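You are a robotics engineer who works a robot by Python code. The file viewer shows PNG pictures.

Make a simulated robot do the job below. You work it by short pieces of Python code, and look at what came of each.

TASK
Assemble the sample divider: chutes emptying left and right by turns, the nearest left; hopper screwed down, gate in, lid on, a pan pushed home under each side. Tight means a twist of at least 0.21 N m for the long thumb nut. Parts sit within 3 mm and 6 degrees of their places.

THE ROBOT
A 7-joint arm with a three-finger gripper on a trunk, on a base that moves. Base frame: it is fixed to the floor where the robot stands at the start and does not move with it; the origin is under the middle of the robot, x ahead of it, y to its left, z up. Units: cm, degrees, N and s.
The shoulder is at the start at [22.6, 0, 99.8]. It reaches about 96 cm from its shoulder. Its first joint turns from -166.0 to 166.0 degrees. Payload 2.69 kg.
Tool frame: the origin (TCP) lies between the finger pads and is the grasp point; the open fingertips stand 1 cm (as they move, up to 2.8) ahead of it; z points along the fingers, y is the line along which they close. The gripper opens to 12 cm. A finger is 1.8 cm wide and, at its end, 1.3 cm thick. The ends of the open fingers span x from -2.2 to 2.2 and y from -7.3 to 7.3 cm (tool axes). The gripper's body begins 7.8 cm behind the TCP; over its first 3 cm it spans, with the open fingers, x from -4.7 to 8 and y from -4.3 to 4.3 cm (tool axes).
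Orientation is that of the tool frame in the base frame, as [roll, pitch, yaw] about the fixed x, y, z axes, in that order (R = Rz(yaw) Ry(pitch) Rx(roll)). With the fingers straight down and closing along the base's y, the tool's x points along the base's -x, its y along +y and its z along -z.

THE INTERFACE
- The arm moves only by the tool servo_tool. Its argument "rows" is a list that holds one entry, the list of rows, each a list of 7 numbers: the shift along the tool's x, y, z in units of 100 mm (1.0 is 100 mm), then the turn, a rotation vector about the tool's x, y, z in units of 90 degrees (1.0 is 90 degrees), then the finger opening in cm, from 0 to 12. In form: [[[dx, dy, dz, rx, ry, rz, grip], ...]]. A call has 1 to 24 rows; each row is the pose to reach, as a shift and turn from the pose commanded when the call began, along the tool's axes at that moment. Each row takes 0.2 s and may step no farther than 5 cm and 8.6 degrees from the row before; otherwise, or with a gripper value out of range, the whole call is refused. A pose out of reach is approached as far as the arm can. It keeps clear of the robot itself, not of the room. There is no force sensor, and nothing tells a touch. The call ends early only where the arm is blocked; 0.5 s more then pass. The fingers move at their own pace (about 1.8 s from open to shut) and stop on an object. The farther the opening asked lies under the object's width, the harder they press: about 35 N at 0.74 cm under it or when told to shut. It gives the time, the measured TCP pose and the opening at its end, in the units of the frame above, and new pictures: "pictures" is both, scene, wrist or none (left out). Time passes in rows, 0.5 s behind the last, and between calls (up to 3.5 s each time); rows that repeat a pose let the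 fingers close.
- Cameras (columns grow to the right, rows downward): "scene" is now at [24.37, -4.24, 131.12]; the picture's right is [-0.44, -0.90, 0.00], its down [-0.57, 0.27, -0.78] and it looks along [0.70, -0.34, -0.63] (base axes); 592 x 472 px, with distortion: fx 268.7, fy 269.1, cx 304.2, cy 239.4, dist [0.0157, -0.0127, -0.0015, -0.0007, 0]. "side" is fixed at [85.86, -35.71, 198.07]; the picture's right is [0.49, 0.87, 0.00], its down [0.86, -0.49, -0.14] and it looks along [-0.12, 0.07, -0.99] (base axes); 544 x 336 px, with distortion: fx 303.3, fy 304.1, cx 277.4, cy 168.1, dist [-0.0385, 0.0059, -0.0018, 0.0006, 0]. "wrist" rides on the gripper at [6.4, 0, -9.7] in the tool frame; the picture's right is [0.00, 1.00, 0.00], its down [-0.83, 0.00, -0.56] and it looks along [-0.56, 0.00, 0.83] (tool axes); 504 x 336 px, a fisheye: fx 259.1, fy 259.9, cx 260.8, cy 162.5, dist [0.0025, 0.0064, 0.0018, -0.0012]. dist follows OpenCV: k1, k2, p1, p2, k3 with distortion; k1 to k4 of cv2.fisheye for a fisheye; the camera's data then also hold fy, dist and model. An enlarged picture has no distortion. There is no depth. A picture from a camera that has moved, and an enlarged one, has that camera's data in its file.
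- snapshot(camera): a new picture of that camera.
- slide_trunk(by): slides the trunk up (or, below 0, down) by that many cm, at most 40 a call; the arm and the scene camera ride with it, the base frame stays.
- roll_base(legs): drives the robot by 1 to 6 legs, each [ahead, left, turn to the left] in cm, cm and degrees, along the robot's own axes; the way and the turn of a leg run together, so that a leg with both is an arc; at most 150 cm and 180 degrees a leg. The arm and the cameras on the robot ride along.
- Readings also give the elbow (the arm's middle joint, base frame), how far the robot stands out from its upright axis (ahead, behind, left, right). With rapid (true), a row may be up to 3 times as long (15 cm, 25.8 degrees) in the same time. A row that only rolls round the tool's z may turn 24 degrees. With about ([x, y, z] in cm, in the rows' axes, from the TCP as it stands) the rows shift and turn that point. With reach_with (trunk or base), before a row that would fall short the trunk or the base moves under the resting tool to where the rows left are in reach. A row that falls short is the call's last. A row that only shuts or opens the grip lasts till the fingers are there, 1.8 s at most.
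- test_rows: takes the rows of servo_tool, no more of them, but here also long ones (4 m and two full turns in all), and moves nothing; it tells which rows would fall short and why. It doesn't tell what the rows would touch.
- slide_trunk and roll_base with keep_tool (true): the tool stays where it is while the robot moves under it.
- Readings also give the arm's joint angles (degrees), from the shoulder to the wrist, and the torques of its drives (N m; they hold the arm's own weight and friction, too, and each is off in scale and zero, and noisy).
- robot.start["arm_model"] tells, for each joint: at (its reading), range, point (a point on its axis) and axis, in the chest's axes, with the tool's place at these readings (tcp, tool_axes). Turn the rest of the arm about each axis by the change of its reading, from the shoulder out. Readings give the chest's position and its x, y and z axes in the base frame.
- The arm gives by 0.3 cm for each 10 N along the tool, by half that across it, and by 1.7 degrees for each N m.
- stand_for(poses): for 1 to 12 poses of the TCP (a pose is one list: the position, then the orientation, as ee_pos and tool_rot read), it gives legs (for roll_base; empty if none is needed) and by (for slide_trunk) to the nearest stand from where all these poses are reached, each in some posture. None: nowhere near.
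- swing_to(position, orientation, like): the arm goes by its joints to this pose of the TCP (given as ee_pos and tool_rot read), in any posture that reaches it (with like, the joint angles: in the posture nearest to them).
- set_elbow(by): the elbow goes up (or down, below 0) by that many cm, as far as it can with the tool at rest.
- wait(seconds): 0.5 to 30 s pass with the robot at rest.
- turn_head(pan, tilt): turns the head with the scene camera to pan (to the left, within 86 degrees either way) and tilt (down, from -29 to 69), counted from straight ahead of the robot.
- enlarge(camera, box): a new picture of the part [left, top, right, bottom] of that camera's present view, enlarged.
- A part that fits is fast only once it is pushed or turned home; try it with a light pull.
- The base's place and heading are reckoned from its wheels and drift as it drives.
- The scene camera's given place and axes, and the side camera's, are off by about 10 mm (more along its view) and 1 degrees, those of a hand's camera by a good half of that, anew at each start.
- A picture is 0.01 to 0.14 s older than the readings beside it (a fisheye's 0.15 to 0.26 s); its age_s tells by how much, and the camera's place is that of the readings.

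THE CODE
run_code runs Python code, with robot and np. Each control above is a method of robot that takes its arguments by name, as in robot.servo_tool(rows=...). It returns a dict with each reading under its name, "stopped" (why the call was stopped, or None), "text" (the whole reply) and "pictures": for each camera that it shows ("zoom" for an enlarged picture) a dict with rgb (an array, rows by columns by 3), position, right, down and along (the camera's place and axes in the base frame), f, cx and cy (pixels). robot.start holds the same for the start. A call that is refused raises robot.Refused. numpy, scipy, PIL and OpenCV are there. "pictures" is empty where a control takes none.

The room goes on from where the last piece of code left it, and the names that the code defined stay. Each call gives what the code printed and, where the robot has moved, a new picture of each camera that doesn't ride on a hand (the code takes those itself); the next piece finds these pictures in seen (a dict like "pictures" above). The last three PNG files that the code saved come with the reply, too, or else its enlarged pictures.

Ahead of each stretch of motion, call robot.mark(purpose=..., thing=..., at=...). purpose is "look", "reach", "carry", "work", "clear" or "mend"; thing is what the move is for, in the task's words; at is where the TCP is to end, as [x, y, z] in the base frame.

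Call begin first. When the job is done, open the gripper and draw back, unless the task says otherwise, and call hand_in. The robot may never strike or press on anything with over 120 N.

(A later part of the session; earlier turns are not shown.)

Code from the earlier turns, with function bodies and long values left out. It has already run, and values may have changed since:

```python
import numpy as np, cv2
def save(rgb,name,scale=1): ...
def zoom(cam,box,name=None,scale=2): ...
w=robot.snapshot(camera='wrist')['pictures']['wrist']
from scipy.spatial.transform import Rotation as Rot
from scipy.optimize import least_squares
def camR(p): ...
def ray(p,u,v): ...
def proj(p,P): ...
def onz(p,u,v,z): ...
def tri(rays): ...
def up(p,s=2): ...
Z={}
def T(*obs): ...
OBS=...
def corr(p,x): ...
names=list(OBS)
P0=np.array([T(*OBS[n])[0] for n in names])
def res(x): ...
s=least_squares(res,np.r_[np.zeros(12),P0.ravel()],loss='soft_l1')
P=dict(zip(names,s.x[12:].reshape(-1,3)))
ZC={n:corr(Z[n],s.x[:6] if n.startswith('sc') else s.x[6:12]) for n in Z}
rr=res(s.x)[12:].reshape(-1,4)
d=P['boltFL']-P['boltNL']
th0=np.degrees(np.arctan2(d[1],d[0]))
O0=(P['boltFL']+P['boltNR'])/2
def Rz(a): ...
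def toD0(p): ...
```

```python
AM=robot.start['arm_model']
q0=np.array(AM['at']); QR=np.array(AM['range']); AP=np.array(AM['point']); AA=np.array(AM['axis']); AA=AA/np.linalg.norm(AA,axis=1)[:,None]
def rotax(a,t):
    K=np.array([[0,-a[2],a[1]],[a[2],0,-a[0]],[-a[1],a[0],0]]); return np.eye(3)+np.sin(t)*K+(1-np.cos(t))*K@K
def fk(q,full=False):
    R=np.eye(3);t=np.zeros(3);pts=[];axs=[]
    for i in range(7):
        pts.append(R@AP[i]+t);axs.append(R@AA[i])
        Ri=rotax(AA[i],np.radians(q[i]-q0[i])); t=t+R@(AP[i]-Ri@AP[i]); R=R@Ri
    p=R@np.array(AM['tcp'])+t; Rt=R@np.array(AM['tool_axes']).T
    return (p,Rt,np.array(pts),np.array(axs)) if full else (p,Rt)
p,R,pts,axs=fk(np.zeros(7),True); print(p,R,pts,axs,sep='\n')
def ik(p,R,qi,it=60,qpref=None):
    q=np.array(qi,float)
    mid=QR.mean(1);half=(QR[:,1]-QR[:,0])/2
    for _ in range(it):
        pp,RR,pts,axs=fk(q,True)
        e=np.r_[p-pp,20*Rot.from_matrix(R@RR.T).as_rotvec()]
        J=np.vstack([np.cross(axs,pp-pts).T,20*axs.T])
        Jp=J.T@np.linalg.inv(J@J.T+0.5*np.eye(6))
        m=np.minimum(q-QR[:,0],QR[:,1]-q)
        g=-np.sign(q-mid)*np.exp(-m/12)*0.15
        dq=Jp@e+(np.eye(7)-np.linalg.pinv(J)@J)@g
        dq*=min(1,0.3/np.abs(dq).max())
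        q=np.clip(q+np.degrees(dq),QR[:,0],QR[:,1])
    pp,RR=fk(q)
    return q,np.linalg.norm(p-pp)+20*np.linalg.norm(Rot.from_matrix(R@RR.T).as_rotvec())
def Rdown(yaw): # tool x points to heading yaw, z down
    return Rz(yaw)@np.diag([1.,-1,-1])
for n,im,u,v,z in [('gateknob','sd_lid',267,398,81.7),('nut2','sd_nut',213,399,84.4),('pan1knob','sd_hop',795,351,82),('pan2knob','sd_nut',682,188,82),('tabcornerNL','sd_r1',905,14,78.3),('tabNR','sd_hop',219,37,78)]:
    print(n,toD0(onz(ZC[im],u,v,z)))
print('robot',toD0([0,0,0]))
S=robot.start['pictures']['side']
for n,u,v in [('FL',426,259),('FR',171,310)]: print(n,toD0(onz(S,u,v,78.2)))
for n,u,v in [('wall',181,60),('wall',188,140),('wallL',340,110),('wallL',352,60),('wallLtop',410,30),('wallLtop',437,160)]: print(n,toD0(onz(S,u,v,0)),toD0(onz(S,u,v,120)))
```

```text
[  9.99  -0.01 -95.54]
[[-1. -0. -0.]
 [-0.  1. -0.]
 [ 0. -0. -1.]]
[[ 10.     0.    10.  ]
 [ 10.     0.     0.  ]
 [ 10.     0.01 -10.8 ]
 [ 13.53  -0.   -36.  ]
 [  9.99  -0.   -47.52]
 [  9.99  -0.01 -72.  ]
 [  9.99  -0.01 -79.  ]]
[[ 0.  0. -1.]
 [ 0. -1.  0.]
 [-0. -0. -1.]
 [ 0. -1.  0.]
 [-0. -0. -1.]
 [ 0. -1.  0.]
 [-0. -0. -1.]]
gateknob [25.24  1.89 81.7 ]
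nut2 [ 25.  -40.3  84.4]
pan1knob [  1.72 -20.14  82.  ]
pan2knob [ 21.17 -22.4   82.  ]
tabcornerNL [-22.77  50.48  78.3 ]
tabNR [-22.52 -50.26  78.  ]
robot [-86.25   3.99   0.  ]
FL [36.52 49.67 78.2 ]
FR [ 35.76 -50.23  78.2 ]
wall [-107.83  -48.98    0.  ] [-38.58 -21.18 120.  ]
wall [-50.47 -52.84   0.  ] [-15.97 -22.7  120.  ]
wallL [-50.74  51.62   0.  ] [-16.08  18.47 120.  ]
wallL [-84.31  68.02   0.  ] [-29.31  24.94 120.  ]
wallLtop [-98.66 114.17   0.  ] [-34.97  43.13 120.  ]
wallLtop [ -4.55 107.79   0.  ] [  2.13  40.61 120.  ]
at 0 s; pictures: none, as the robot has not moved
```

```python
zoom('side',[190,0,400,130],'a.png')
zoom('wrist',[340,100,500,290],'b.png')
keys={'cA1':(-14.3,23,92),'cA1u':(-14.3,23,103),'cB6':(6,36,92),'s1':(-9.4,-4.7,99),'s1u':(-9.4,-4.7,111),'s12u':(9.4,4.7,111),
'hopN':(-13.4,-42,83),'hopF':(7,-42,83),'nut2':(25,-40,85),'nut2u':(25,-40,95),'studN':(-14.3,0,103),'studNu':(-14.3,0,107),'lid':(26.5,28,82),'gate':(25,2,82),'panL':(0,11,85),'panR':(0,-11,85),'pan2':(21,-22,84)}
seeds=[np.array(s,float) for s in ([0,90,0,90,0,90,0],[-37,120,37,112,35,110,76],[-20,100,90,100,-60,90,0],[-30,90,140,90,0,-60,0],[30,100,-90,100,60,90,0],[-30,110,120,100,30,-90,0])]
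def best(p,R):
    out=[]
    for sd in seeds:
        q,e=ik(p,R,sd)
        if e<0.2: out.append((float(np.min(np.minimum(q-QR[:,0],QR[:,1]-q)[:6])),q))
    return max(out,key=lambda a:a[0]) if out else None
for ub,zc in [(-54,103),(-58,103),(-54,98)]:
    print(ub,zc)
    for k,v in keys.items():
        p=np.array([v[0]-(ub+12.85),v[1]-(-3),v[2]-zc])
        b=best(p,Rdown(180))
        print('  ',k,None if b is None else (round(b[0]),np.round(b[1]),np.round(fk(b[1],True)[2][3])))
```

```text
-54 103
   cA1 (11, array([-128.,  102.,   71.,  136., -112.,  -95.,  -11.]), array([-9., 30.,  8.]))
   cA1u (13, array([ 14., 110., -58., 126., -54., 102., -58.]), array([43., -5., 14.]))
   cB6 (20, array([ -93.,  103.,   85.,   91., -103.,  -95.,    1.]), array([11., 35.,  9.]))
   s1 (4, array([ -75.,  106.,   50.,  143., -131.,  -98.,  -77.]), array([22., 32., 12.]))
   s1u (8, array([-75., 116.,  39., 127.,  36., 107., 107.]), array([20., 30., 18.]))
   s12u (6, array([  48.,  117.,  -63.,   99.,  -57.,  109., -116.]), array([ 33., -21.,  18.]))
   hopN (27, array([  6.,  97.,  89., 118.,  83.,  88.,  56.]), array([45., -7.,  5.]))
   hopF (27, array([-1., 97., 92., 93., 83., 88., 88.]), array([46., -3.,  4.]))
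   nut2 (24, array([  7.,  97.,  94.,  53.,  82.,  91., 120.]), array([45., -8.,  4.]))
   nut2u (16, array([ 10., 105.,  93.,  46.,  77.,  99., 124.]), array([44., -9.,  9.]))
   studN (3, array([-94., 108.,  38., 144.,  36., 101., 116.]), array([10., 33., 14.]))
   studNu (9, array([-95., 112.,  34., 138.,  33., 104., 117.]), array([ 9., 32., 16.]))
   lid (27, array([-59.,  96.,  95.,  61., -97., -88.,  -2.]), array([32., 29.,  3.]))
   gate (26, array([-49.,  95.,  91.,  89., -95., -89., -39.]), array([36., 25.,  3.]))
   panL (13, array([ -92.,   97.,   83.,  134., -100.,  -90.,  -42.]), array([12., 36.,  5.]))
   panR (9, array([ -55.,   97.,   82.,  138., -101.,  -90.,  -83.]), array([33., 27.,  5.]))
   pan2 (26, array([  65.,   98.,  -91.,   91.,  -82.,   88., -155.]), array([ 28., -31.,   5.]))
-58 103
   cA1 (15, array([-120.,  102.,   73.,  132., -111.,  -94.,  -15.]), array([-5., 32.,  9.]))
   cA1u (13, array([ 17., 110., -60., 123., -56., 102., -66.]), array([43., -7., 14.]))
   cB6 (20, array([ -87.,  103.,   86.,   84., -103.,  -95.,    1.]), array([15., 35.,  9.]))
   s1 (9, array([ -72.,  106.,   56.,  138., -127.,  -99.,  -74.]), array([23., 31., 12.]))
   s1u (7, array([-72., 116.,  44., 123.,  41., 108., 110.]), array([22., 29., 18.]))
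   s12u (6, array([  44.,  118.,  -67.,   92.,  -60.,  109., -121.]), array([ 35., -19.,  18.]))
   hopN (27, array([  3.,  97.,  89., 115.,  83.,  88.,  62.]), array([45., -6.,  5.]))
   hopF (27, array([-0., 97., 92., 86., 83., 88., 95.]), array([46., -3.,  4.]))
   nut2 (23, array([ 14.,  96.,  94.,  35.,  83.,  92., 131.]), array([ 44., -12.,   4.]))
   nut2u (13, array([ 24., 103.,  95.,  15.,  82., 102., 141.]), array([ 41., -18.,   8.]))
   studN (8, array([ -88.,  108.,   44.,  139., -137., -102.,  -64.]), array([14., 33., 14.]))
   studNu (11, array([  73.,  112.,  -41.,  134.,  -38.,  104., -102.]), array([ 22., -30.,  16.]))
   lid (26, array([-50.,  95.,  96.,  46., -98., -89.,   4.]), array([36., 25.,  3.]))
   gate (26, array([-44.,  94.,  92.,  78., -95., -89., -34.]), array([38., 22.,  3.]))
   panL (20, array([-86.,  97.,  84., 127., -99., -90., -42.]), array([16., 35.,  5.]))
   panR (16, array([ -53.,   97.,   84.,  131., -100.,  -90.,  -78.]), array([34., 26.,  5.]))
   pan2 (25, array([-22.,  96.,  91.,  81.,  83.,  90., 121.]), array([45., 10.,  4.]))
-54 98
   cA1 (15, array([-128.,  105.,   64.,  132., -119.,  -98.,  -10.]), array([-9., 29., 11.]))
   cA1u (9, array([ 13., 114., -53., 120., -49., 106., -60.]), array([42., -5., 17.]))
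   cB6 (17, array([  0., 107., -82.,  88., -73.,  98., -89.]), array([44.,  3., 11.]))
   s1 (10, array([ -75.,  109.,   45.,  137., -137., -102.,  -76.]), array([21., 31., 14.]))
   s1u (3, array([-75., 120.,  36., 119.,  33., 112., 109.]), array([20., 28., 20.]))
   s12u (1, array([  46.,  122.,  -61.,   92.,  -54.,  114., -118.]), array([ 33., -19.,  20.]))
   hopN (24, array([  6., 100.,  83., 117.,  78.,  91.,  56.]), array([45., -7.,  7.]))
   hopF (23, array([ -1., 101.,  88.,  92.,  79.,  92.,  89.]), array([45., -3.,  7.]))
   nut2 (20, array([  8., 101.,  93.,  51.,  79.,  95., 121.]), array([45., -8.,  7.]))
   nut2u (12, array([ 13., 109.,  94.,  38.,  75., 103., 127.]), array([ 42., -11.,  12.]))
   studN (10, array([ 75., 113., -33., 136., -32., 105., -98.]), array([ 20., -30.,  17.]))
   studNu (7, array([  75.,  116.,  -31.,  130.,  -29.,  108., -100.]), array([ 20., -30.,  18.]))
   lid (23, array([ -58.,  100.,   93.,   60., -100.,  -92.,   -1.]), array([32., 28.,  6.]))
   gate (23, array([-49.,  99.,  88.,  88., -99., -92., -38.]), array([36., 25.,  6.]))
   panL (15, array([ -92.,  101.,   76.,  132., -107.,  -93.,  -42.]), array([12., 35.,  8.]))
   panR (12, array([ -55.,  101.,   75.,  135., -108.,  -93.,  -82.]), array([33., 27.,  8.]))
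   pan2 (22, array([  65.,  101.,  -87.,   89.,  -79.,   93., -156.]), array([ 28., -31.,   7.]))
at 0 s; pictures: a.png, b.png
```

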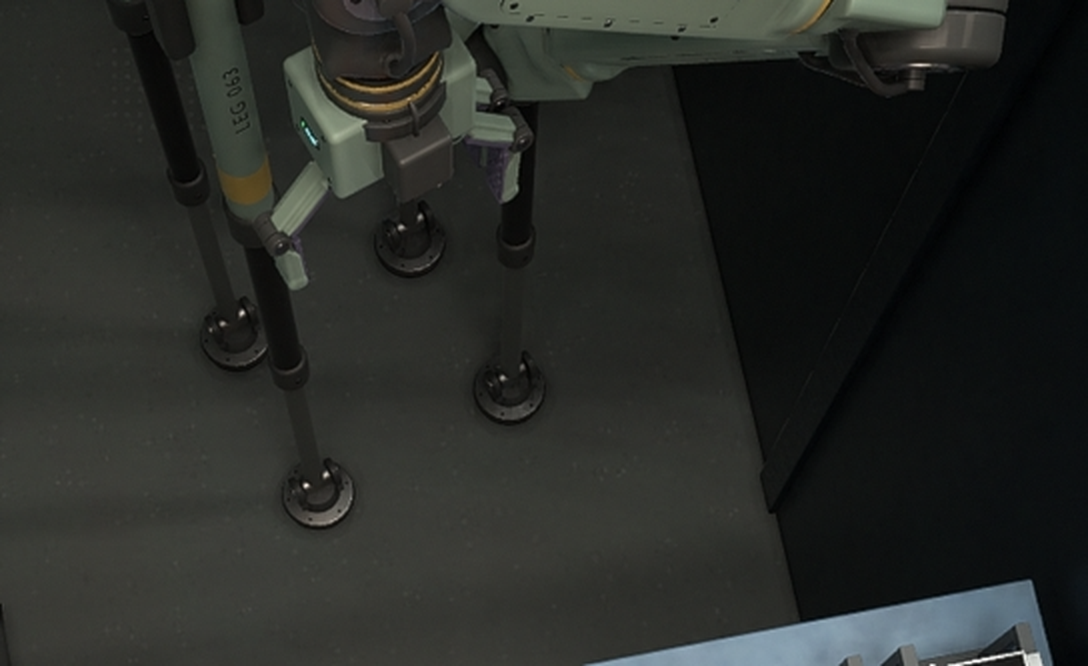

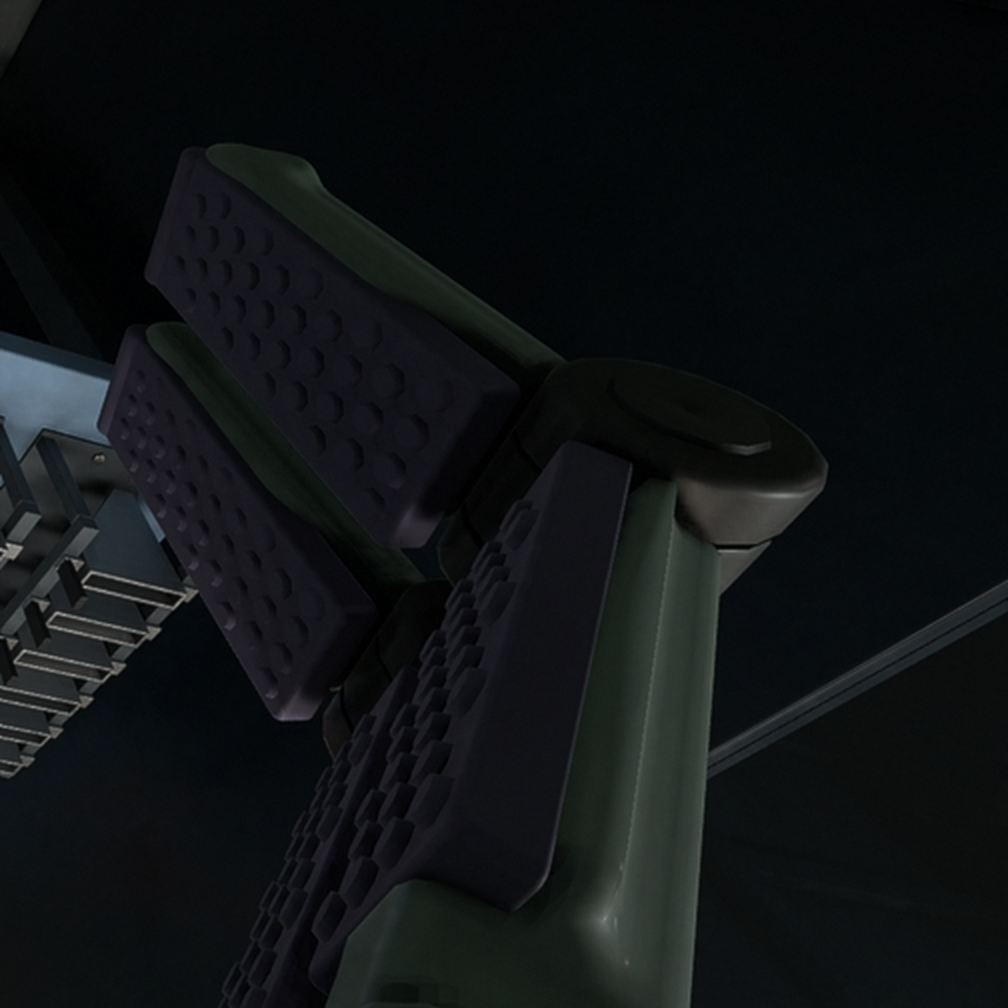

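```python
tgt=O0+Rz(th0)@np.array([-57,-2,0]); x,y,h=robot.start['robot x, y, heading']
dth=th0-h; d=Rz(-(h+dth/2))@(tgt-np.array([x,y,0])); k=np.radians(dth/2)/np.sin(np.radians(dth/2))
leg=[float(d[0]*k),float(d[1]*k),float(dth)]; print(leg,tgt)
robot.mark(purpose='reach',thing='chutes',at=[float(a) for a in (O0+Rz(th0)@np.array([-15.2,-16.7,115.5]))])
r=robot.roll_base(legs=[leg]); print(r['text'])
r=robot.turn_head(pan=3,tilt=55); print(r['text'])
LAST=r
w=robot.snapshot(camera='wrist'); print(w['text']); save(w['pictures']['wrist']['rgb'],'a.png',2)
```

```text
[28.307772095303005, -10.325454099771767, -18.01784753287993] [ 25.91 -14.83   0.  ]
time_s: 2.4
ee_pos: [61.52, -41.58, 115.44]
tool_rot: [179.9, 0.1, 161.8]
width: 12.01
joint angles: [-37.5, 121.7, 37.6, 112.3, 35.0, 115.2, 76.1]
joint torques: [-0.24, 9.25, -5.34, -6.33, -0.07, 0.08, 0.1]
elbow: [76.56, -13.65, 120.97]
trunk travel left (down, up): [-57.5, 3.8]
robot x, y, heading: [26.2, -14.65, -18.1]
stands out: [54.4, 30.6, 30.6, 30.6]
chest position: [38.67, -18.41, 99.82]
chest axes: [[0.9505, -0.3107, -0.0002], [0.3107, 0.9505, 0.0001], [0.0002, -0.0001, 1.0]]
head pan, tilt: [-25.8, 39.0]
time_s: 3.7
ee_pos: [61.54, -41.6, 115.46]
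tool_rot: [179.9, 0.1, 161.8]
width: 12.01
joint angles: [-37.5, 121.7, 37.6, 112.3, 35.0, 115.2, 76.1]
joint torques: [-0.06, 9.56, -5.3, -5.92, 0.03, 0.0, 0.07]
elbow: [76.22, -13.86, 121.16]
trunk travel left (down, up): [-57.5, 3.8]
robot x, y, heading: [26.24, -14.68, -18.1]
stands out: [54.3, 30.6, 30.6, 30.6]
chest position: [38.7, -18.43, 99.82]
chest axes: [[0.9505, -0.3109, 0.0], [0.3109, 0.9505, 0.0], [0.0, 0.0, 1.0]]
head pan, tilt: [2.9, 55.1]
taken
at 4 s; pictures: scene, side, a.png
```

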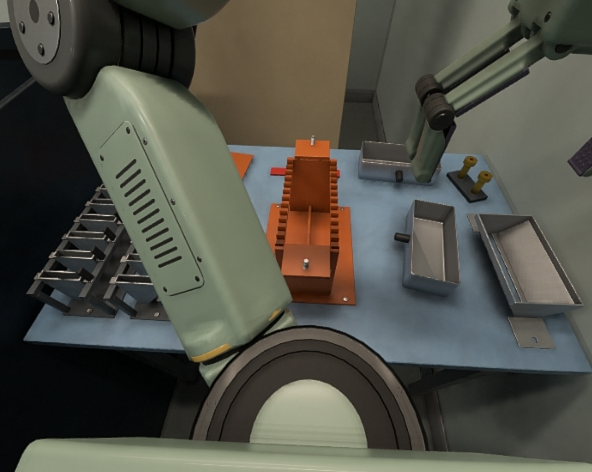

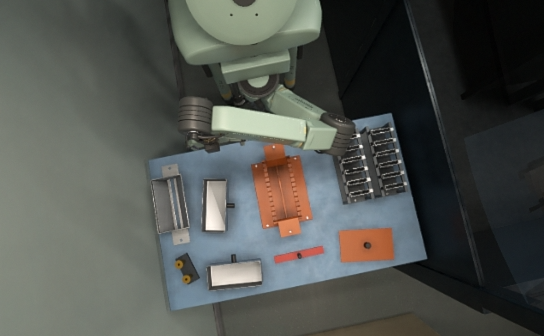

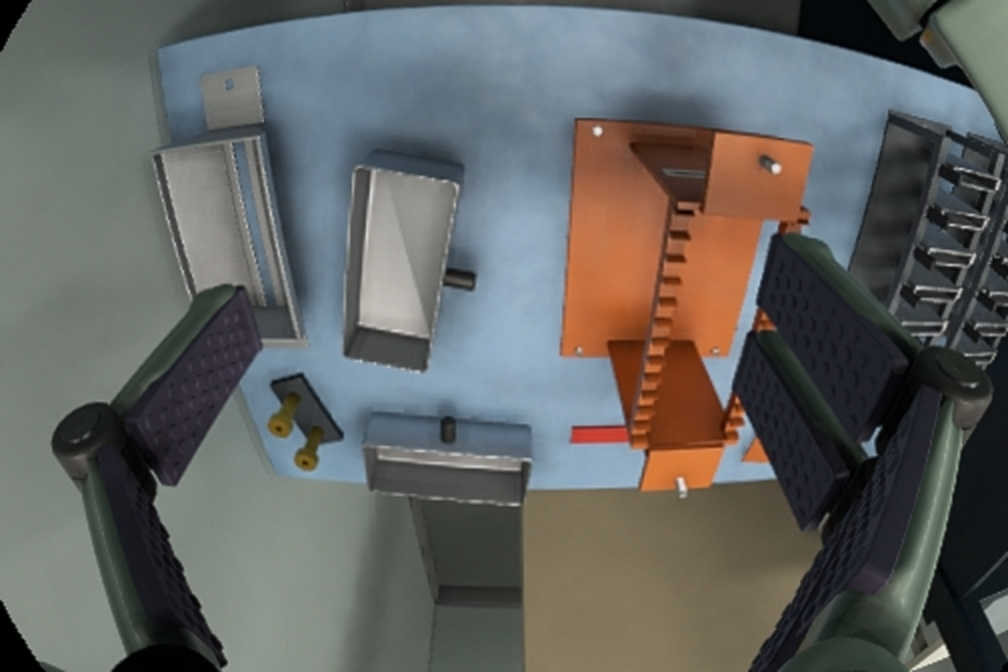

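```python
POSE={}   # picture name -> id of the rest pose it was taken at
def wz(name,box,fn=None,pid=None,cam='wrist',gain=1.0):
    z=robot.enlarge(camera=cam,box=[int(b) for b in box])['pictures']['zoom']
    Z[name]=up(z); POSE[name]=(cam,pid)
    if fn:
        im=z['rgb']
        if gain!=1: im=(255*(im/255.)**(1/gain))
        save(im,fn,2)
    return Z[name]
for n in Z: POSE[n]=('scene0',None) if n.startswith('sc') else ('side',None)
wz('w0_b1',[280,52,412,140],'a.png',0)
wz('w0_b2',[272,160,404,255],'b.png',0)
wz('w0_h',[62,25,200,125],'c.png',0)
W0=w['pictures']['wrist']; print({k:v for k,v in W0.items() if k!='rgb'}); print({k:v for k,v in Z['w0_b1'].items() if k!='rgb'})
```

```text
{'position': array([ 55.25, -39.53, 125.18]), 'right': array([0.31, 0.95, 0.  ]), 'down': array([ 0.79, -0.25,  0.56]), 'along': array([ 0.53, -0.17, -0.83]), 'f': 259.1, 'cx': 260.8, 'cy': 162.5, 'fy': 259.9, 'dist': array([ 0.  ,  0.01,  0.  , -0.  ]), 'model': 'fisheye', 'age_s': 0.205}
{'position': array([ 55.25, -39.53, 125.18]), 'right': array([0.31, 0.95, 0.  ]), 'down': array([ 0.79, -0.25,  0.56]), 'along': array([ 0.53, -0.17, -0.83]), 'f': 1590.0, 'cx': -118.3, 'cy': 983.5, 'age_s': 0.205}
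at 4 s; pictures: a.png, b.png, c.png
```

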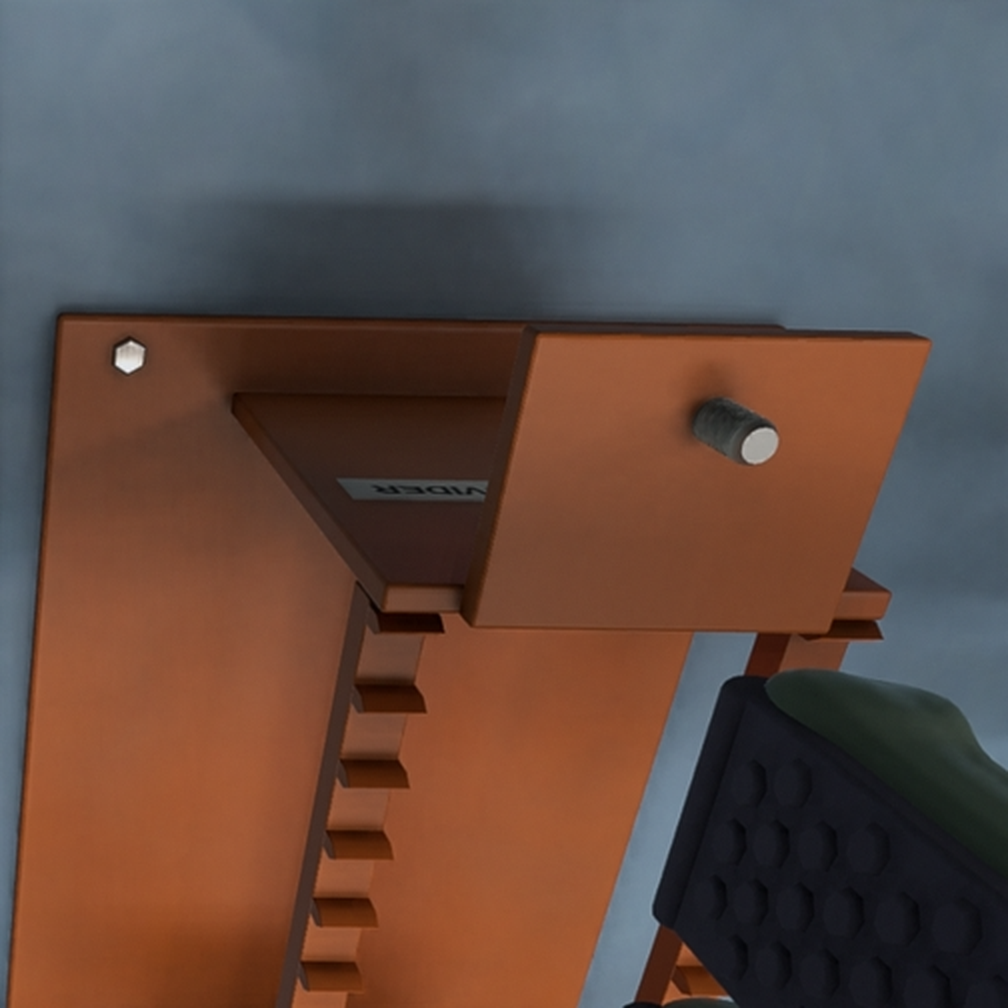

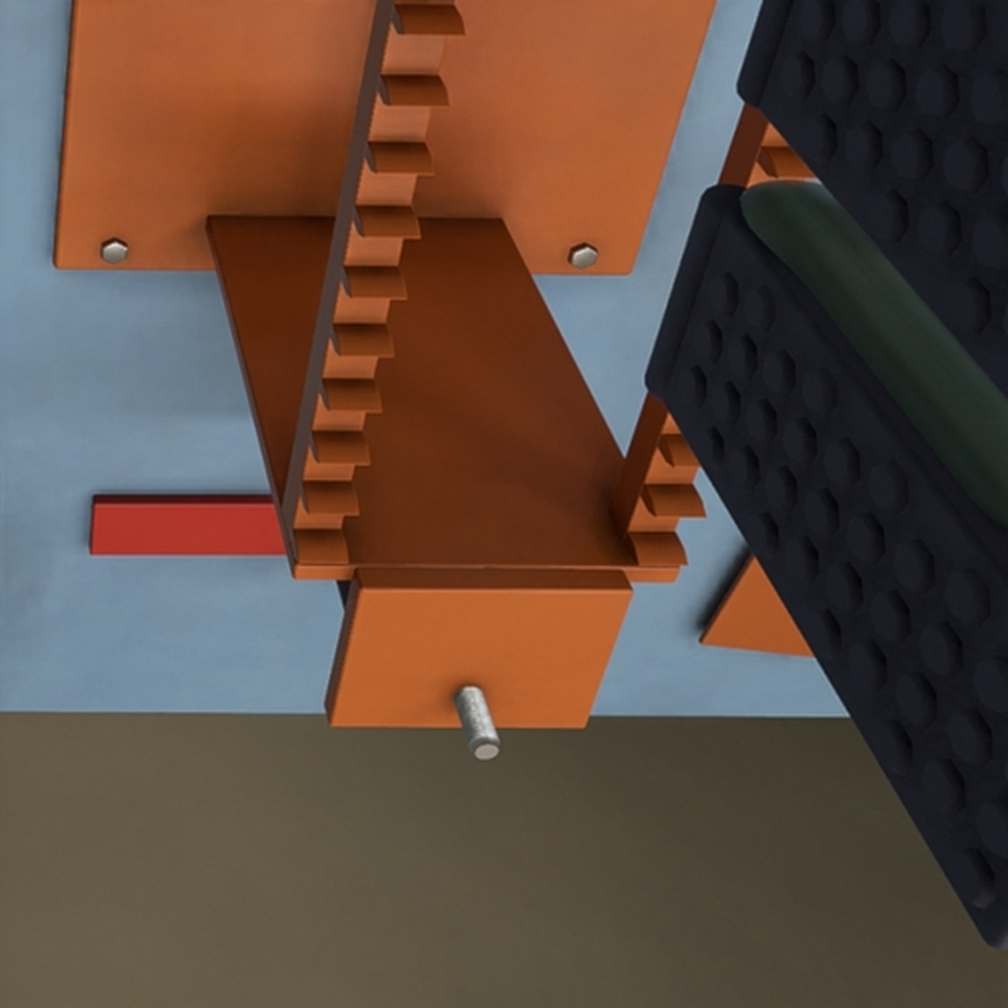

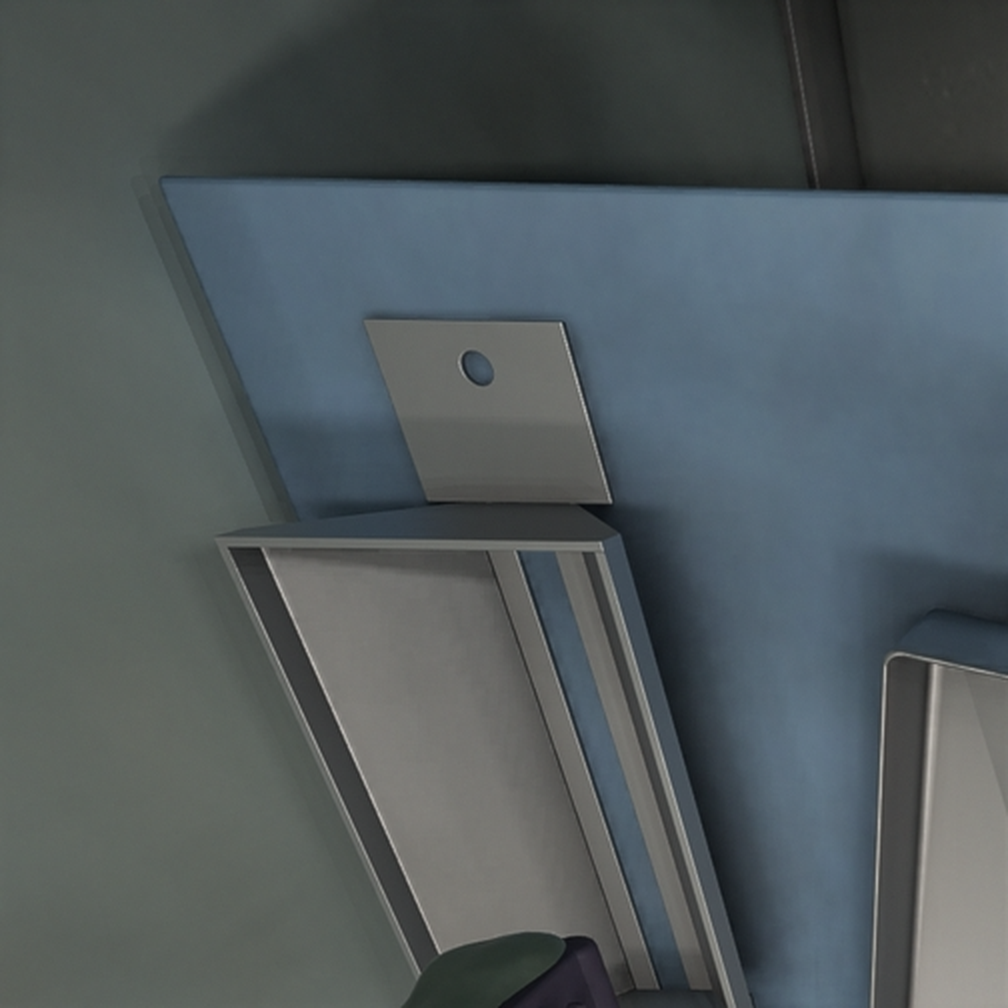

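```python
wz('w0_n',[120,160,275,260],'a.png',0)
wz('s1_b',[255,130,375,310],'b.png',0,cam='scene')
wz('s1_n',[430,145,510,210],'c.png',0,cam='scene')
```

```text
at 4 s; pictures: a.png, b.png, c.png
```

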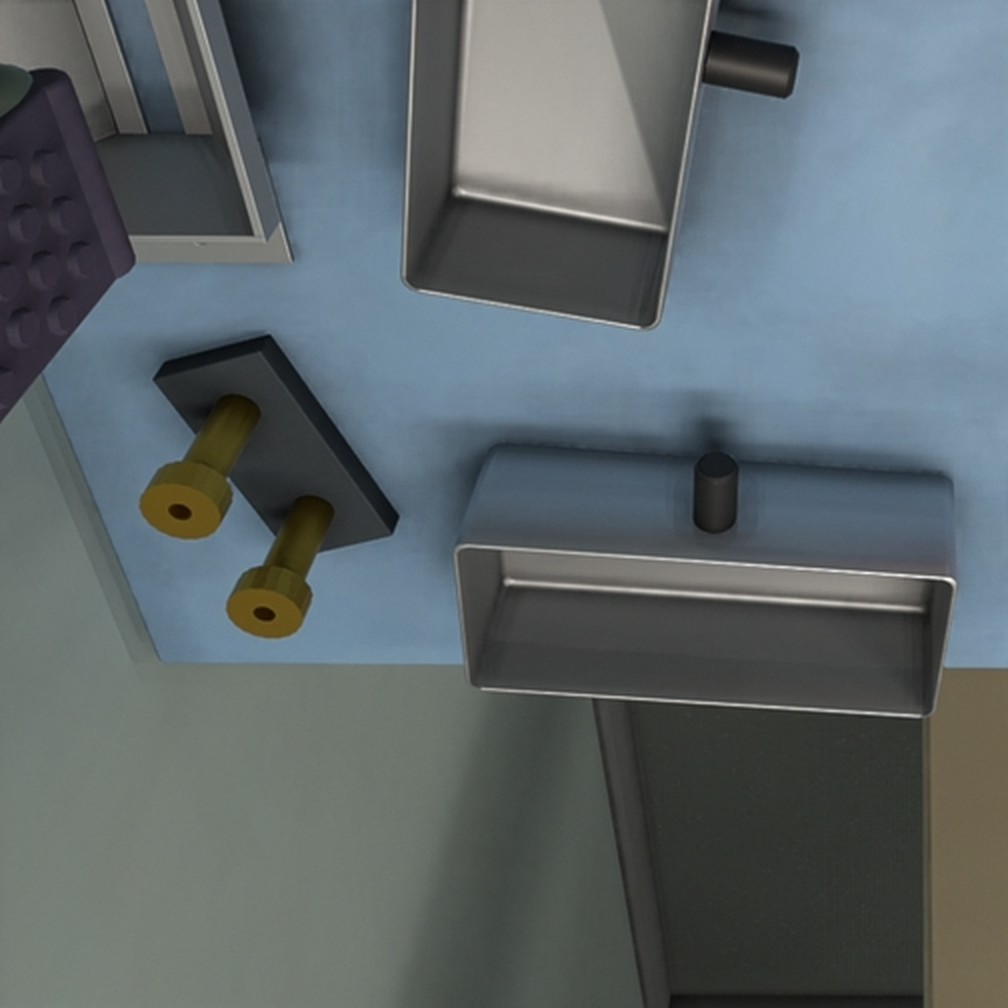

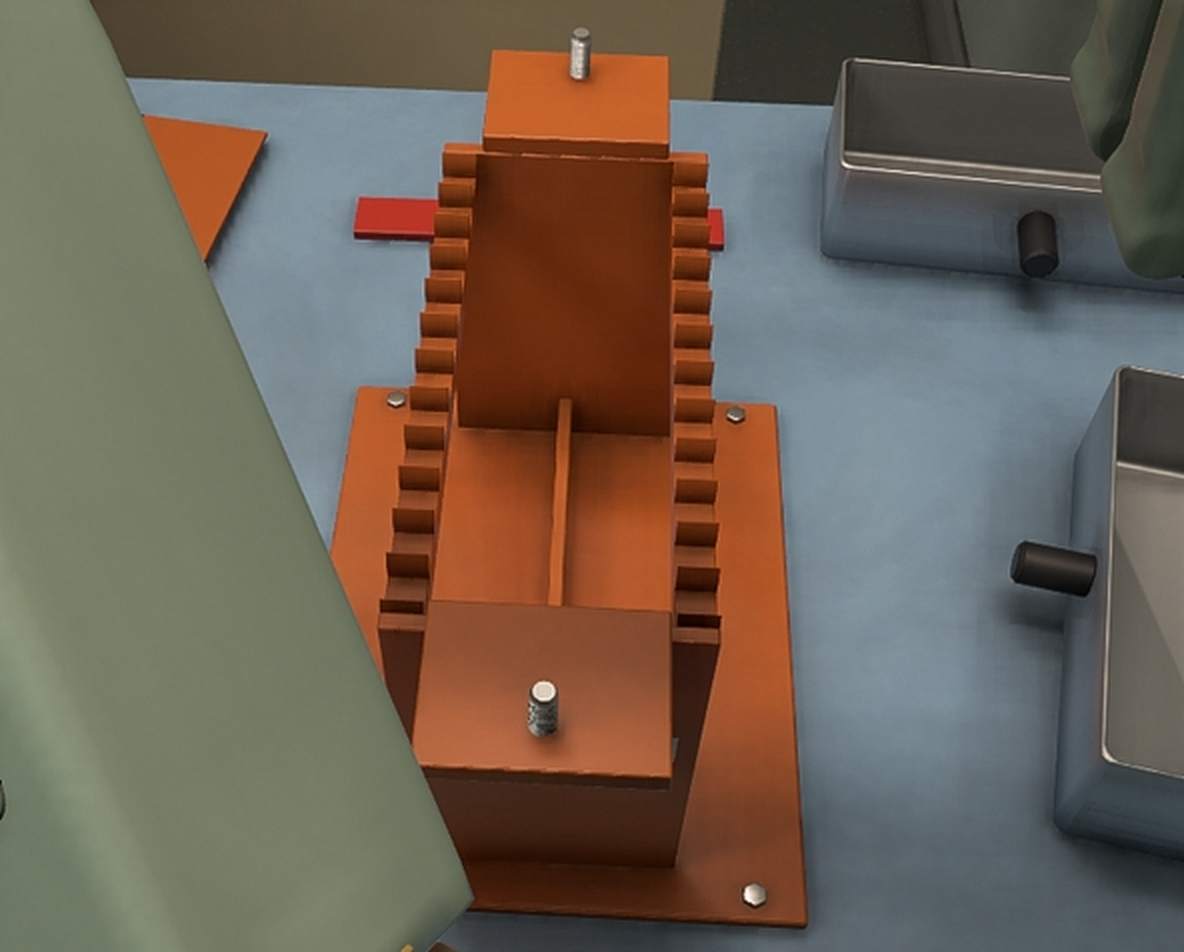

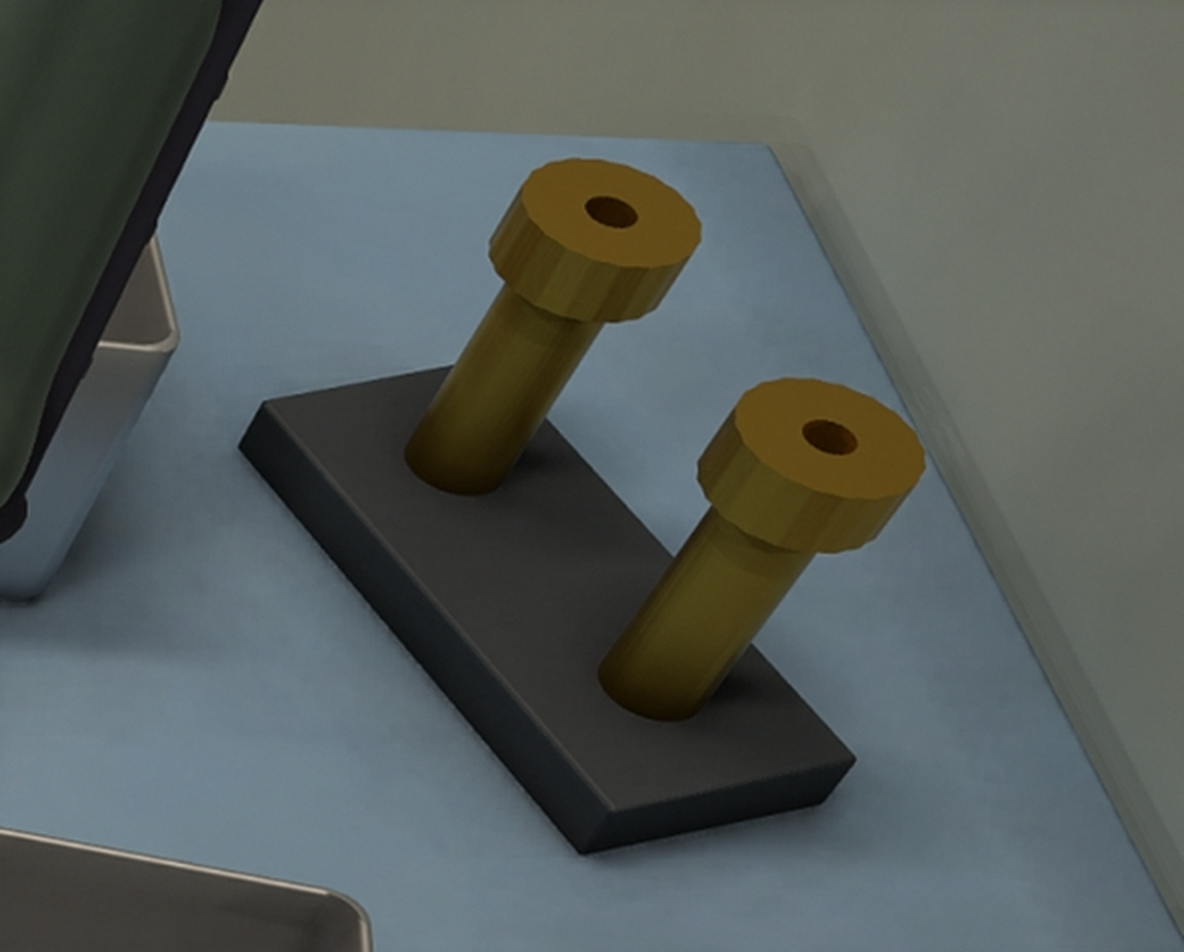

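```python
from scipy.spatial.transform import Slerp
from scipy.interpolate import PchipInterpolator
DO=O0.copy(); DTH=th0      # divider frame (u away from robot, v left), refined later
def D2B(p): return DO+Rz(DTH)@np.array(p,float)
def B2D(p): return (np.array(p,float)-DO)@Rz(DTH)
def RD(h,tilt=None):
    R=Rz(h)@np.diag([1.,-1,-1])
    if tilt is not None: R=Rot.from_rotvec(np.radians(tilt)).as_matrix()@R   # tilt: rotation vector in the divider frame
    return Rz(DTH)@R
def Rof(r): return Rot.from_euler('xyz',r['tool_rot'],degrees=True).as_matrix()
CMD={'p':np.array(LAST['ee_pos'],float),'R':Rof(LAST),'g':12.0}
def mkrows(poses,C=None):
    C=C or CMD; rows=[]
    for p,R,g in poses:
        d=C['R'].T@(p-C['p'])/10; rv=np.degrees(Rot.from_matrix(C['R'].T@R).as_rotvec())/90
        rows.append([float(a) for a in np.r_[d,rv,g]])
    return rows
def path(wps,rad=3.0,vmax=4.5,wmax=8.2,acc=1.6,vend=0.5,C=None):
    """wps: list of (p_base,R,grip[,vmax of the leg]); corners are rounded; gives one pose per 0.2 s row"""
    C=C or CMD
    Ps=[C['p']]+[np.array(w[0],float) for w in wps]; Rs=[C['R']]+[w[1] for w in wps]; Gs=[C['g']]+[w[2] for w in wps]
    Vs=[w[3] if len(w)>3 else vmax for w in wps]
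    n=len(wps); L=[]
    for i in range(n):
        a=np.degrees(Rot.from_matrix(Rs[i].T@Rs[i+1]).magnitude())
        L.append(max(np.linalg.norm(Ps[i+1]-Ps[i]),a*vmax/wmax*0.5,1e-3))
    S=np.r_[0,np.cumsum(L)]; s=np.linspace(0,S[-1],1500)
    # progress of each leg, with quadratic blends at the corners
    def soft(x,r): return np.where(x<=-r,0,np.where(x>=r,x,(x+r)**2/(4*max(r,1e-9))))
    rr=[0]+[min(rad if np.isscalar(rad) else rad[i-1],L[i-1]*.5,L[i]*.5) for i in range(1,n)]+[0]
    F=[(soft(s-S[i],rr[i])-soft(s-S[i+1],rr[i+1]))/L[i] for i in range(n)]
    P=Ps[0]+sum(np.outer(F[i],Ps[i+1]-Ps[i]) for i in range(n))
    R=Rot.from_matrix(np.repeat(Rs[0][None],len(s),0))
    for i in range(n): R=R*Rot.from_rotvec(np.outer(F[i],Rot.from_matrix(Rs[i].T@Rs[i+1]).as_rotvec()))
    G=Gs[0]+sum(F[i]*(Gs[i+1]-Gs[i]) for i in range(n))
    dl=np.linalg.norm(np.diff(P,axis=0),axis=1); da=np.degrees((R[:-1].inv()*R[1:]).magnitude())
    leg=np.clip(np.searchsorted(S,s[1:])-1,0,n-1)
    de=np.maximum(np.maximum(dl,da*vmax/wmax),1e-9)
    v=np.minimum(vmax,np.array(Vs)[leg]*de/np.maximum(dl,1e-9))
    v[0]=min(v[0],vend); v[-1]=min(v[-1],vend)
    for i in range(1,len(v)): v[i]=min(v[i],np.sqrt(v[i-1]**2+2*acc*de[i]))
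    for i in range(len(v)-2,-1,-1): v[i]=min(v[i],np.sqrt(v[i+1]**2+2*acc*de[i]))
    t=np.r_[0,np.cumsum(de/v)]; N=max(1,int(np.ceil(t[-1]-0.02)))
    idx=np.clip(np.searchsorted(t,np.arange(1,N+1)*t[-1]/N),0,len(s)-1); idx[-1]=len(s)-1
    return [(P[i],R[int(i)].as_matrix(),float(np.clip(G[i],0,12))) for i in idx]
def brief(r):
    R=Rof(r); e=np.degrees(Rot.from_matrix(R@CMD['R'].T).as_rotvec())@Rz(DTH)
    print('t',r['time_s'],'D',B2D(r['ee_pos']),'err',B2D(r['ee_pos'])-B2D(CMD['p']),'rot err',e,'w',r['width'],'stopped',r['stopped'])
    print('   q',r['joint angles'],'tq',r['joint torques'],'elb',np.round(B2D(r['elbow']),0),'trunk',r['trunk travel left (down, up)'])
LOG=[]
def run(poses,quiet=False,**kw):
    global LAST
    nch=int(np.ceil(len(poses)/24)); k=0
    for c in range(nch):
        ch=poses[k:k+24]; k+=24
        r=robot.servo_tool(rows=[mkrows(ch)],**kw); LAST=r
        CMD.update(p=np.array(ch[-1][0]),R=ch[-1][1],g=ch[-1][2])
        LOG.append((dict(CMD),{a:b for a,b in r.items() if a!='pictures'}))
        if r['stopped'] or 'short' in r['text']:
            print(r['text']); brief(r); raise RuntimeError('stopped')
    if not quiet: brief(r)
    return r
def test(poses):
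    st=max(1,int(np.ceil(len(poses)/24))); ps=poses[::-1][::st][::-1]
    print(robot.test_rows(rows=[mkrows(ps)])['text'])
for n,(im,u,v) in {'A6':('sd_r2',224,484),'B6':('sd_r2',653,398)}.items(): print(n,toD0(onz(ZC[im],u,v,90.5)))
wp=[(D2B([-3,3,112]),RD(270),7),(D2B([5.5,23,102]),RD(360),3),(D2B([5.5,23,91.7]),RD(360),3)]
ps=path(wp); print(len(ps)); test(ps)
ps=[(w[0],w[1],w[2]) for w in wp+[(D2B([5.5,23,103]),RD(360),3),(D2B([5.5,14,111]),RD(360),3),(D2B([-9.3,-4.65,111]),RD(360),3),(D2B([-9.3,-4.65,98]),RD(360),3),(D2B([-9.3,-4.65,111]),RD(360),3),(D2B([-9.3,0,111]),RD(270),3),(D2B([-7.6,4.65,111]),RD(180),3),(D2B([9.3,4.65,111]),RD(180),3)]]
test(ps)
```

```text
A6 [ 6.54 22.88 90.5 ]
B6 [ 6.5  35.86 90.5 ]
27
every row is in reach
would fall short: row 6, 10 (row 6: the arm would meet the robot's body; short by 23.8 cm and 0.0 degrees; another posture of the arm reaches the last pose; with reach_with the robot looks for a place from which the rows are in reach)
at 4 s; pictures: scene, side
```

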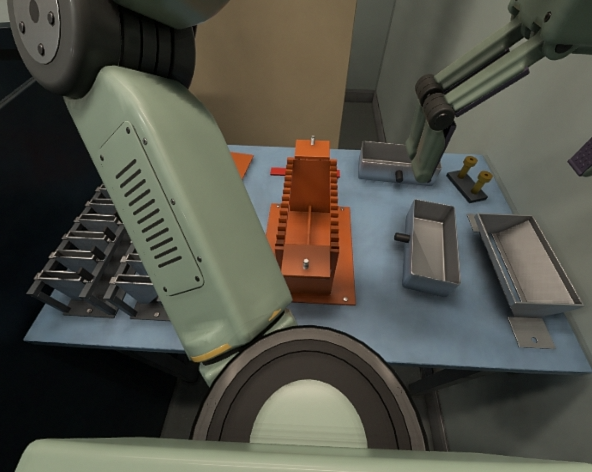

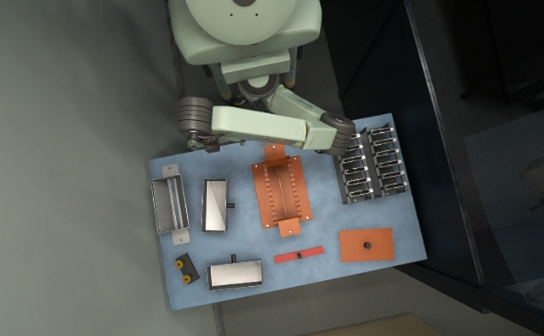

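```python
def tw(lst,n=1):
    ps=[]; prev=None
    for p,h in lst:
        if prev is not None:
            for k in range(1,n): ps.append((D2B(np.array(prev[0])+(np.array(p)-prev[0])*k/n),RD(prev[1]+(h-prev[1])*k/n),3))
        ps.append((D2B(p),RD(h),3)); prev=(np.array(p,float),h)
    t=robot.test_rows(rows=[mkrows(ps)])['text']; print(len(ps),t[:230])
base=[([-3,3,112],270),([6.5,23,102],360)]
for z in (111,109,107,104,100):
    print(z,end=' '); tw(base+[([3,14,z],360),([-9.3,-4.65,z],360)],5)
for z in (111,109,107):
    print(z,end=' '); tw(base+[([3,14,z],360),([9.3,4.65,z],360)],5)
for p in ([-9.3,-4.65,111],[-7.6,4.65,111],[-14.3,23,104],[-14.3,0,106]):
    print(p,end=' '); tw([(p,180)])
```

```text
111 16 would fall short: row 11, 12, 13 (row 11: the arm would meet the robot's body; short by 1.5 cm and 0.0 degrees; another posture of the arm reaches the last pose; with reach_with the robot looks for a place from which the rows are 
109 16 every row is in reach
107 16 every row is in reach
104 16 every row is in reach
100 16 every row is in reach
111 16 would fall short: row 11 (row 11: the arm would meet the robot's body; short by 1.5 cm and 0.0 degrees; another posture of the arm reaches the last pose; with reach_with the robot looks for a place from which the rows are in reach
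109 16 every row is in reach
107 16 every row is in reach
[-9.3, -4.65, 111] 1 every row is in reach
[-7.6, 4.65, 111] 1 would fall short: row 1 (row 1: the arm would meet the robot's body; short by 1.8 cm and 0.0 degrees; another posture of the arm reaches the last pose; with reach_with the robot looks for a place from which the rows are in reach)
[-14.3, 23, 104] 1 every row is in reach
[-14.3, 0, 106] 1 every row is in reach
at 4 s; pictures: scene, side
```

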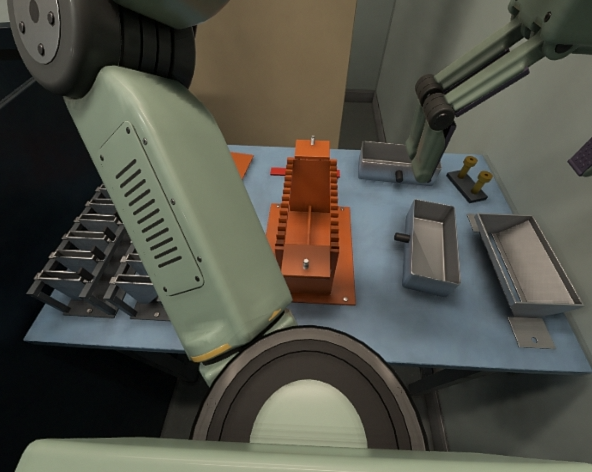

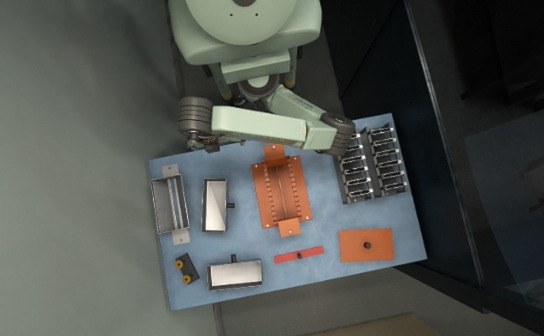

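```python
robot.mark(purpose='reach',thing='chute 1',at=[float(a) for a in D2B([6.5,23,91.7])])
r=robot.slide_trunk(by=3.7,keep_tool=True); LAST=r; brief(r)
CMD.update(p=np.array(r['ee_pos'],float),R=Rof(r))
ps=path([(D2B([-3,0,111]),RD(265),7)]); print(len(ps)); test(ps)
r=run(ps)
def wsnap(name,pid,fn='a.png'):
    w=robot.snapshot(camera='wrist')['pictures']['wrist']; Z[name]=up(w); POSE[name]=('wrist',pid)
    if fn: save(w['rgb'],fn,2)
    return w
wsnap('w1',1)
```

```text
t 4.7 D [-14.81 -16.29 115.41] err [-0.02 -0.01 -0.05] rot err [ 0.  -0.1 -0. ] w 12.01 stopped None
   q [-38.3, 118.6, 39.4, 118.5, 36.8, 111.6, 75.0] tq [-0.44, 9.11, -5.62, -6.42, 0.06, 0.1, 0.11] elb [ -9.  16. 123.] trunk [-61.2, 0.1]
13
every row is in reach
t 8.2 D [ -3.14   0.04 111.09] err [-0.14  0.04  0.09] rot err [-0.26  0.42  0.02] w 7.02 stopped None
   q [-74.0, 117.0, 51.5, 116.8, 46.3, 106.9, 35.8] tq [-0.59, 10.75, -7.34, -5.39, -0.12, 0.08, 0.16] elb [-23.  27. 122.] trunk [-61.2, 0.1]
at 8 s; pictures: scene, side, a.png
```

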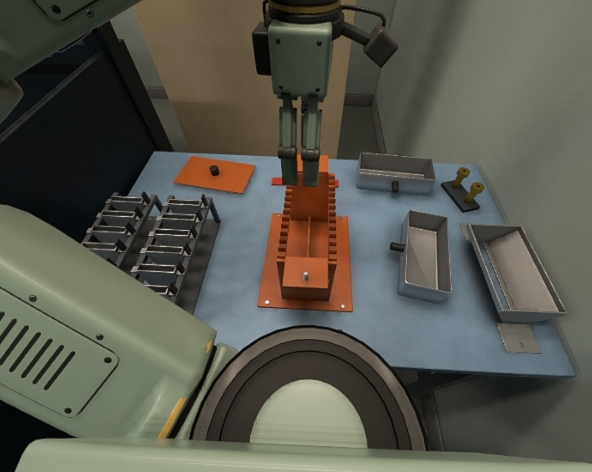

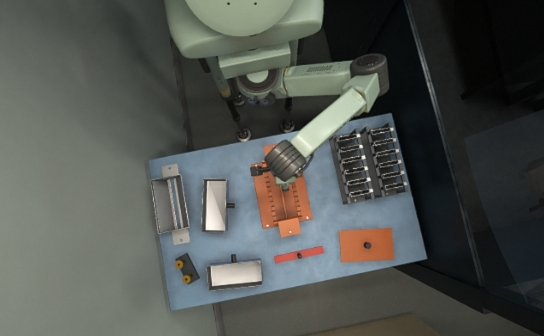

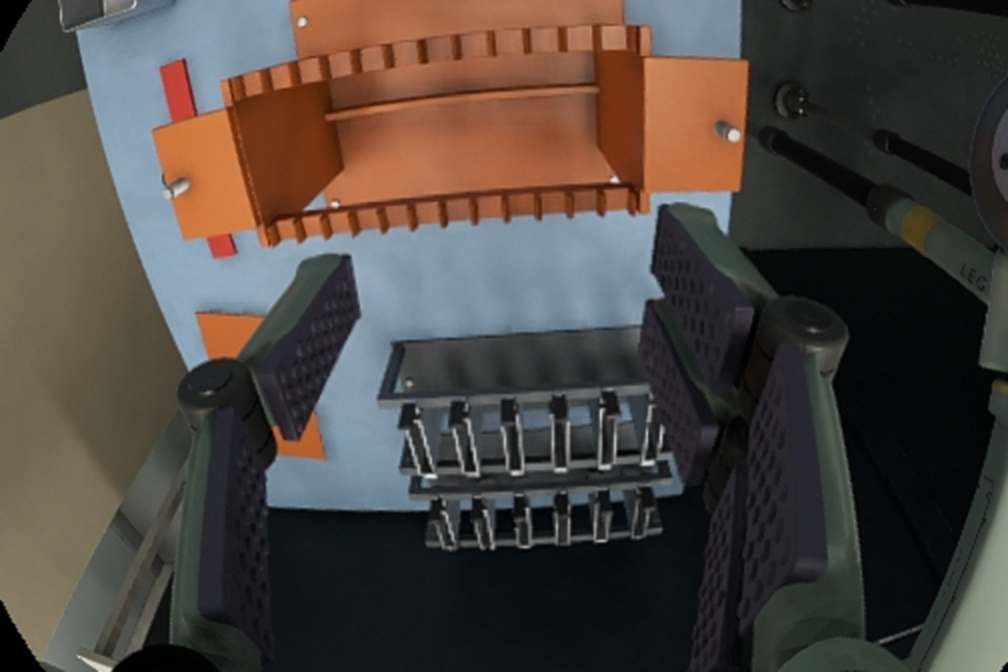

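```python
wz('w1_b1',[270,0,390,115],'a.png',1)
wz('w1_b2',[72,0,200,130],'b.png',1)
wz('w1_r',[185,160,335,280],'c.png',1,gain=1.5)
for n in ('w1','w1_b1','w1_r'): print(Z[n]['position'],np.round(Z[n]['along'],4).tolist())
print(robot.snapshot(camera='wrist').keys())
```

```text
[ 75.13 -35.49 120.7 ] [0.2098, 0.5115, -0.8332]
[ 75.13 -35.49 120.7 ] [0.2098, 0.5115, -0.8332]
[ 75.13 -35.49 120.7 ] [0.2098, 0.5115, -0.8332]
dict_keys(['stopped', 'text', 'taken', 'pictures'])
at 8 s; pictures: a.png, b.png, c.png
```

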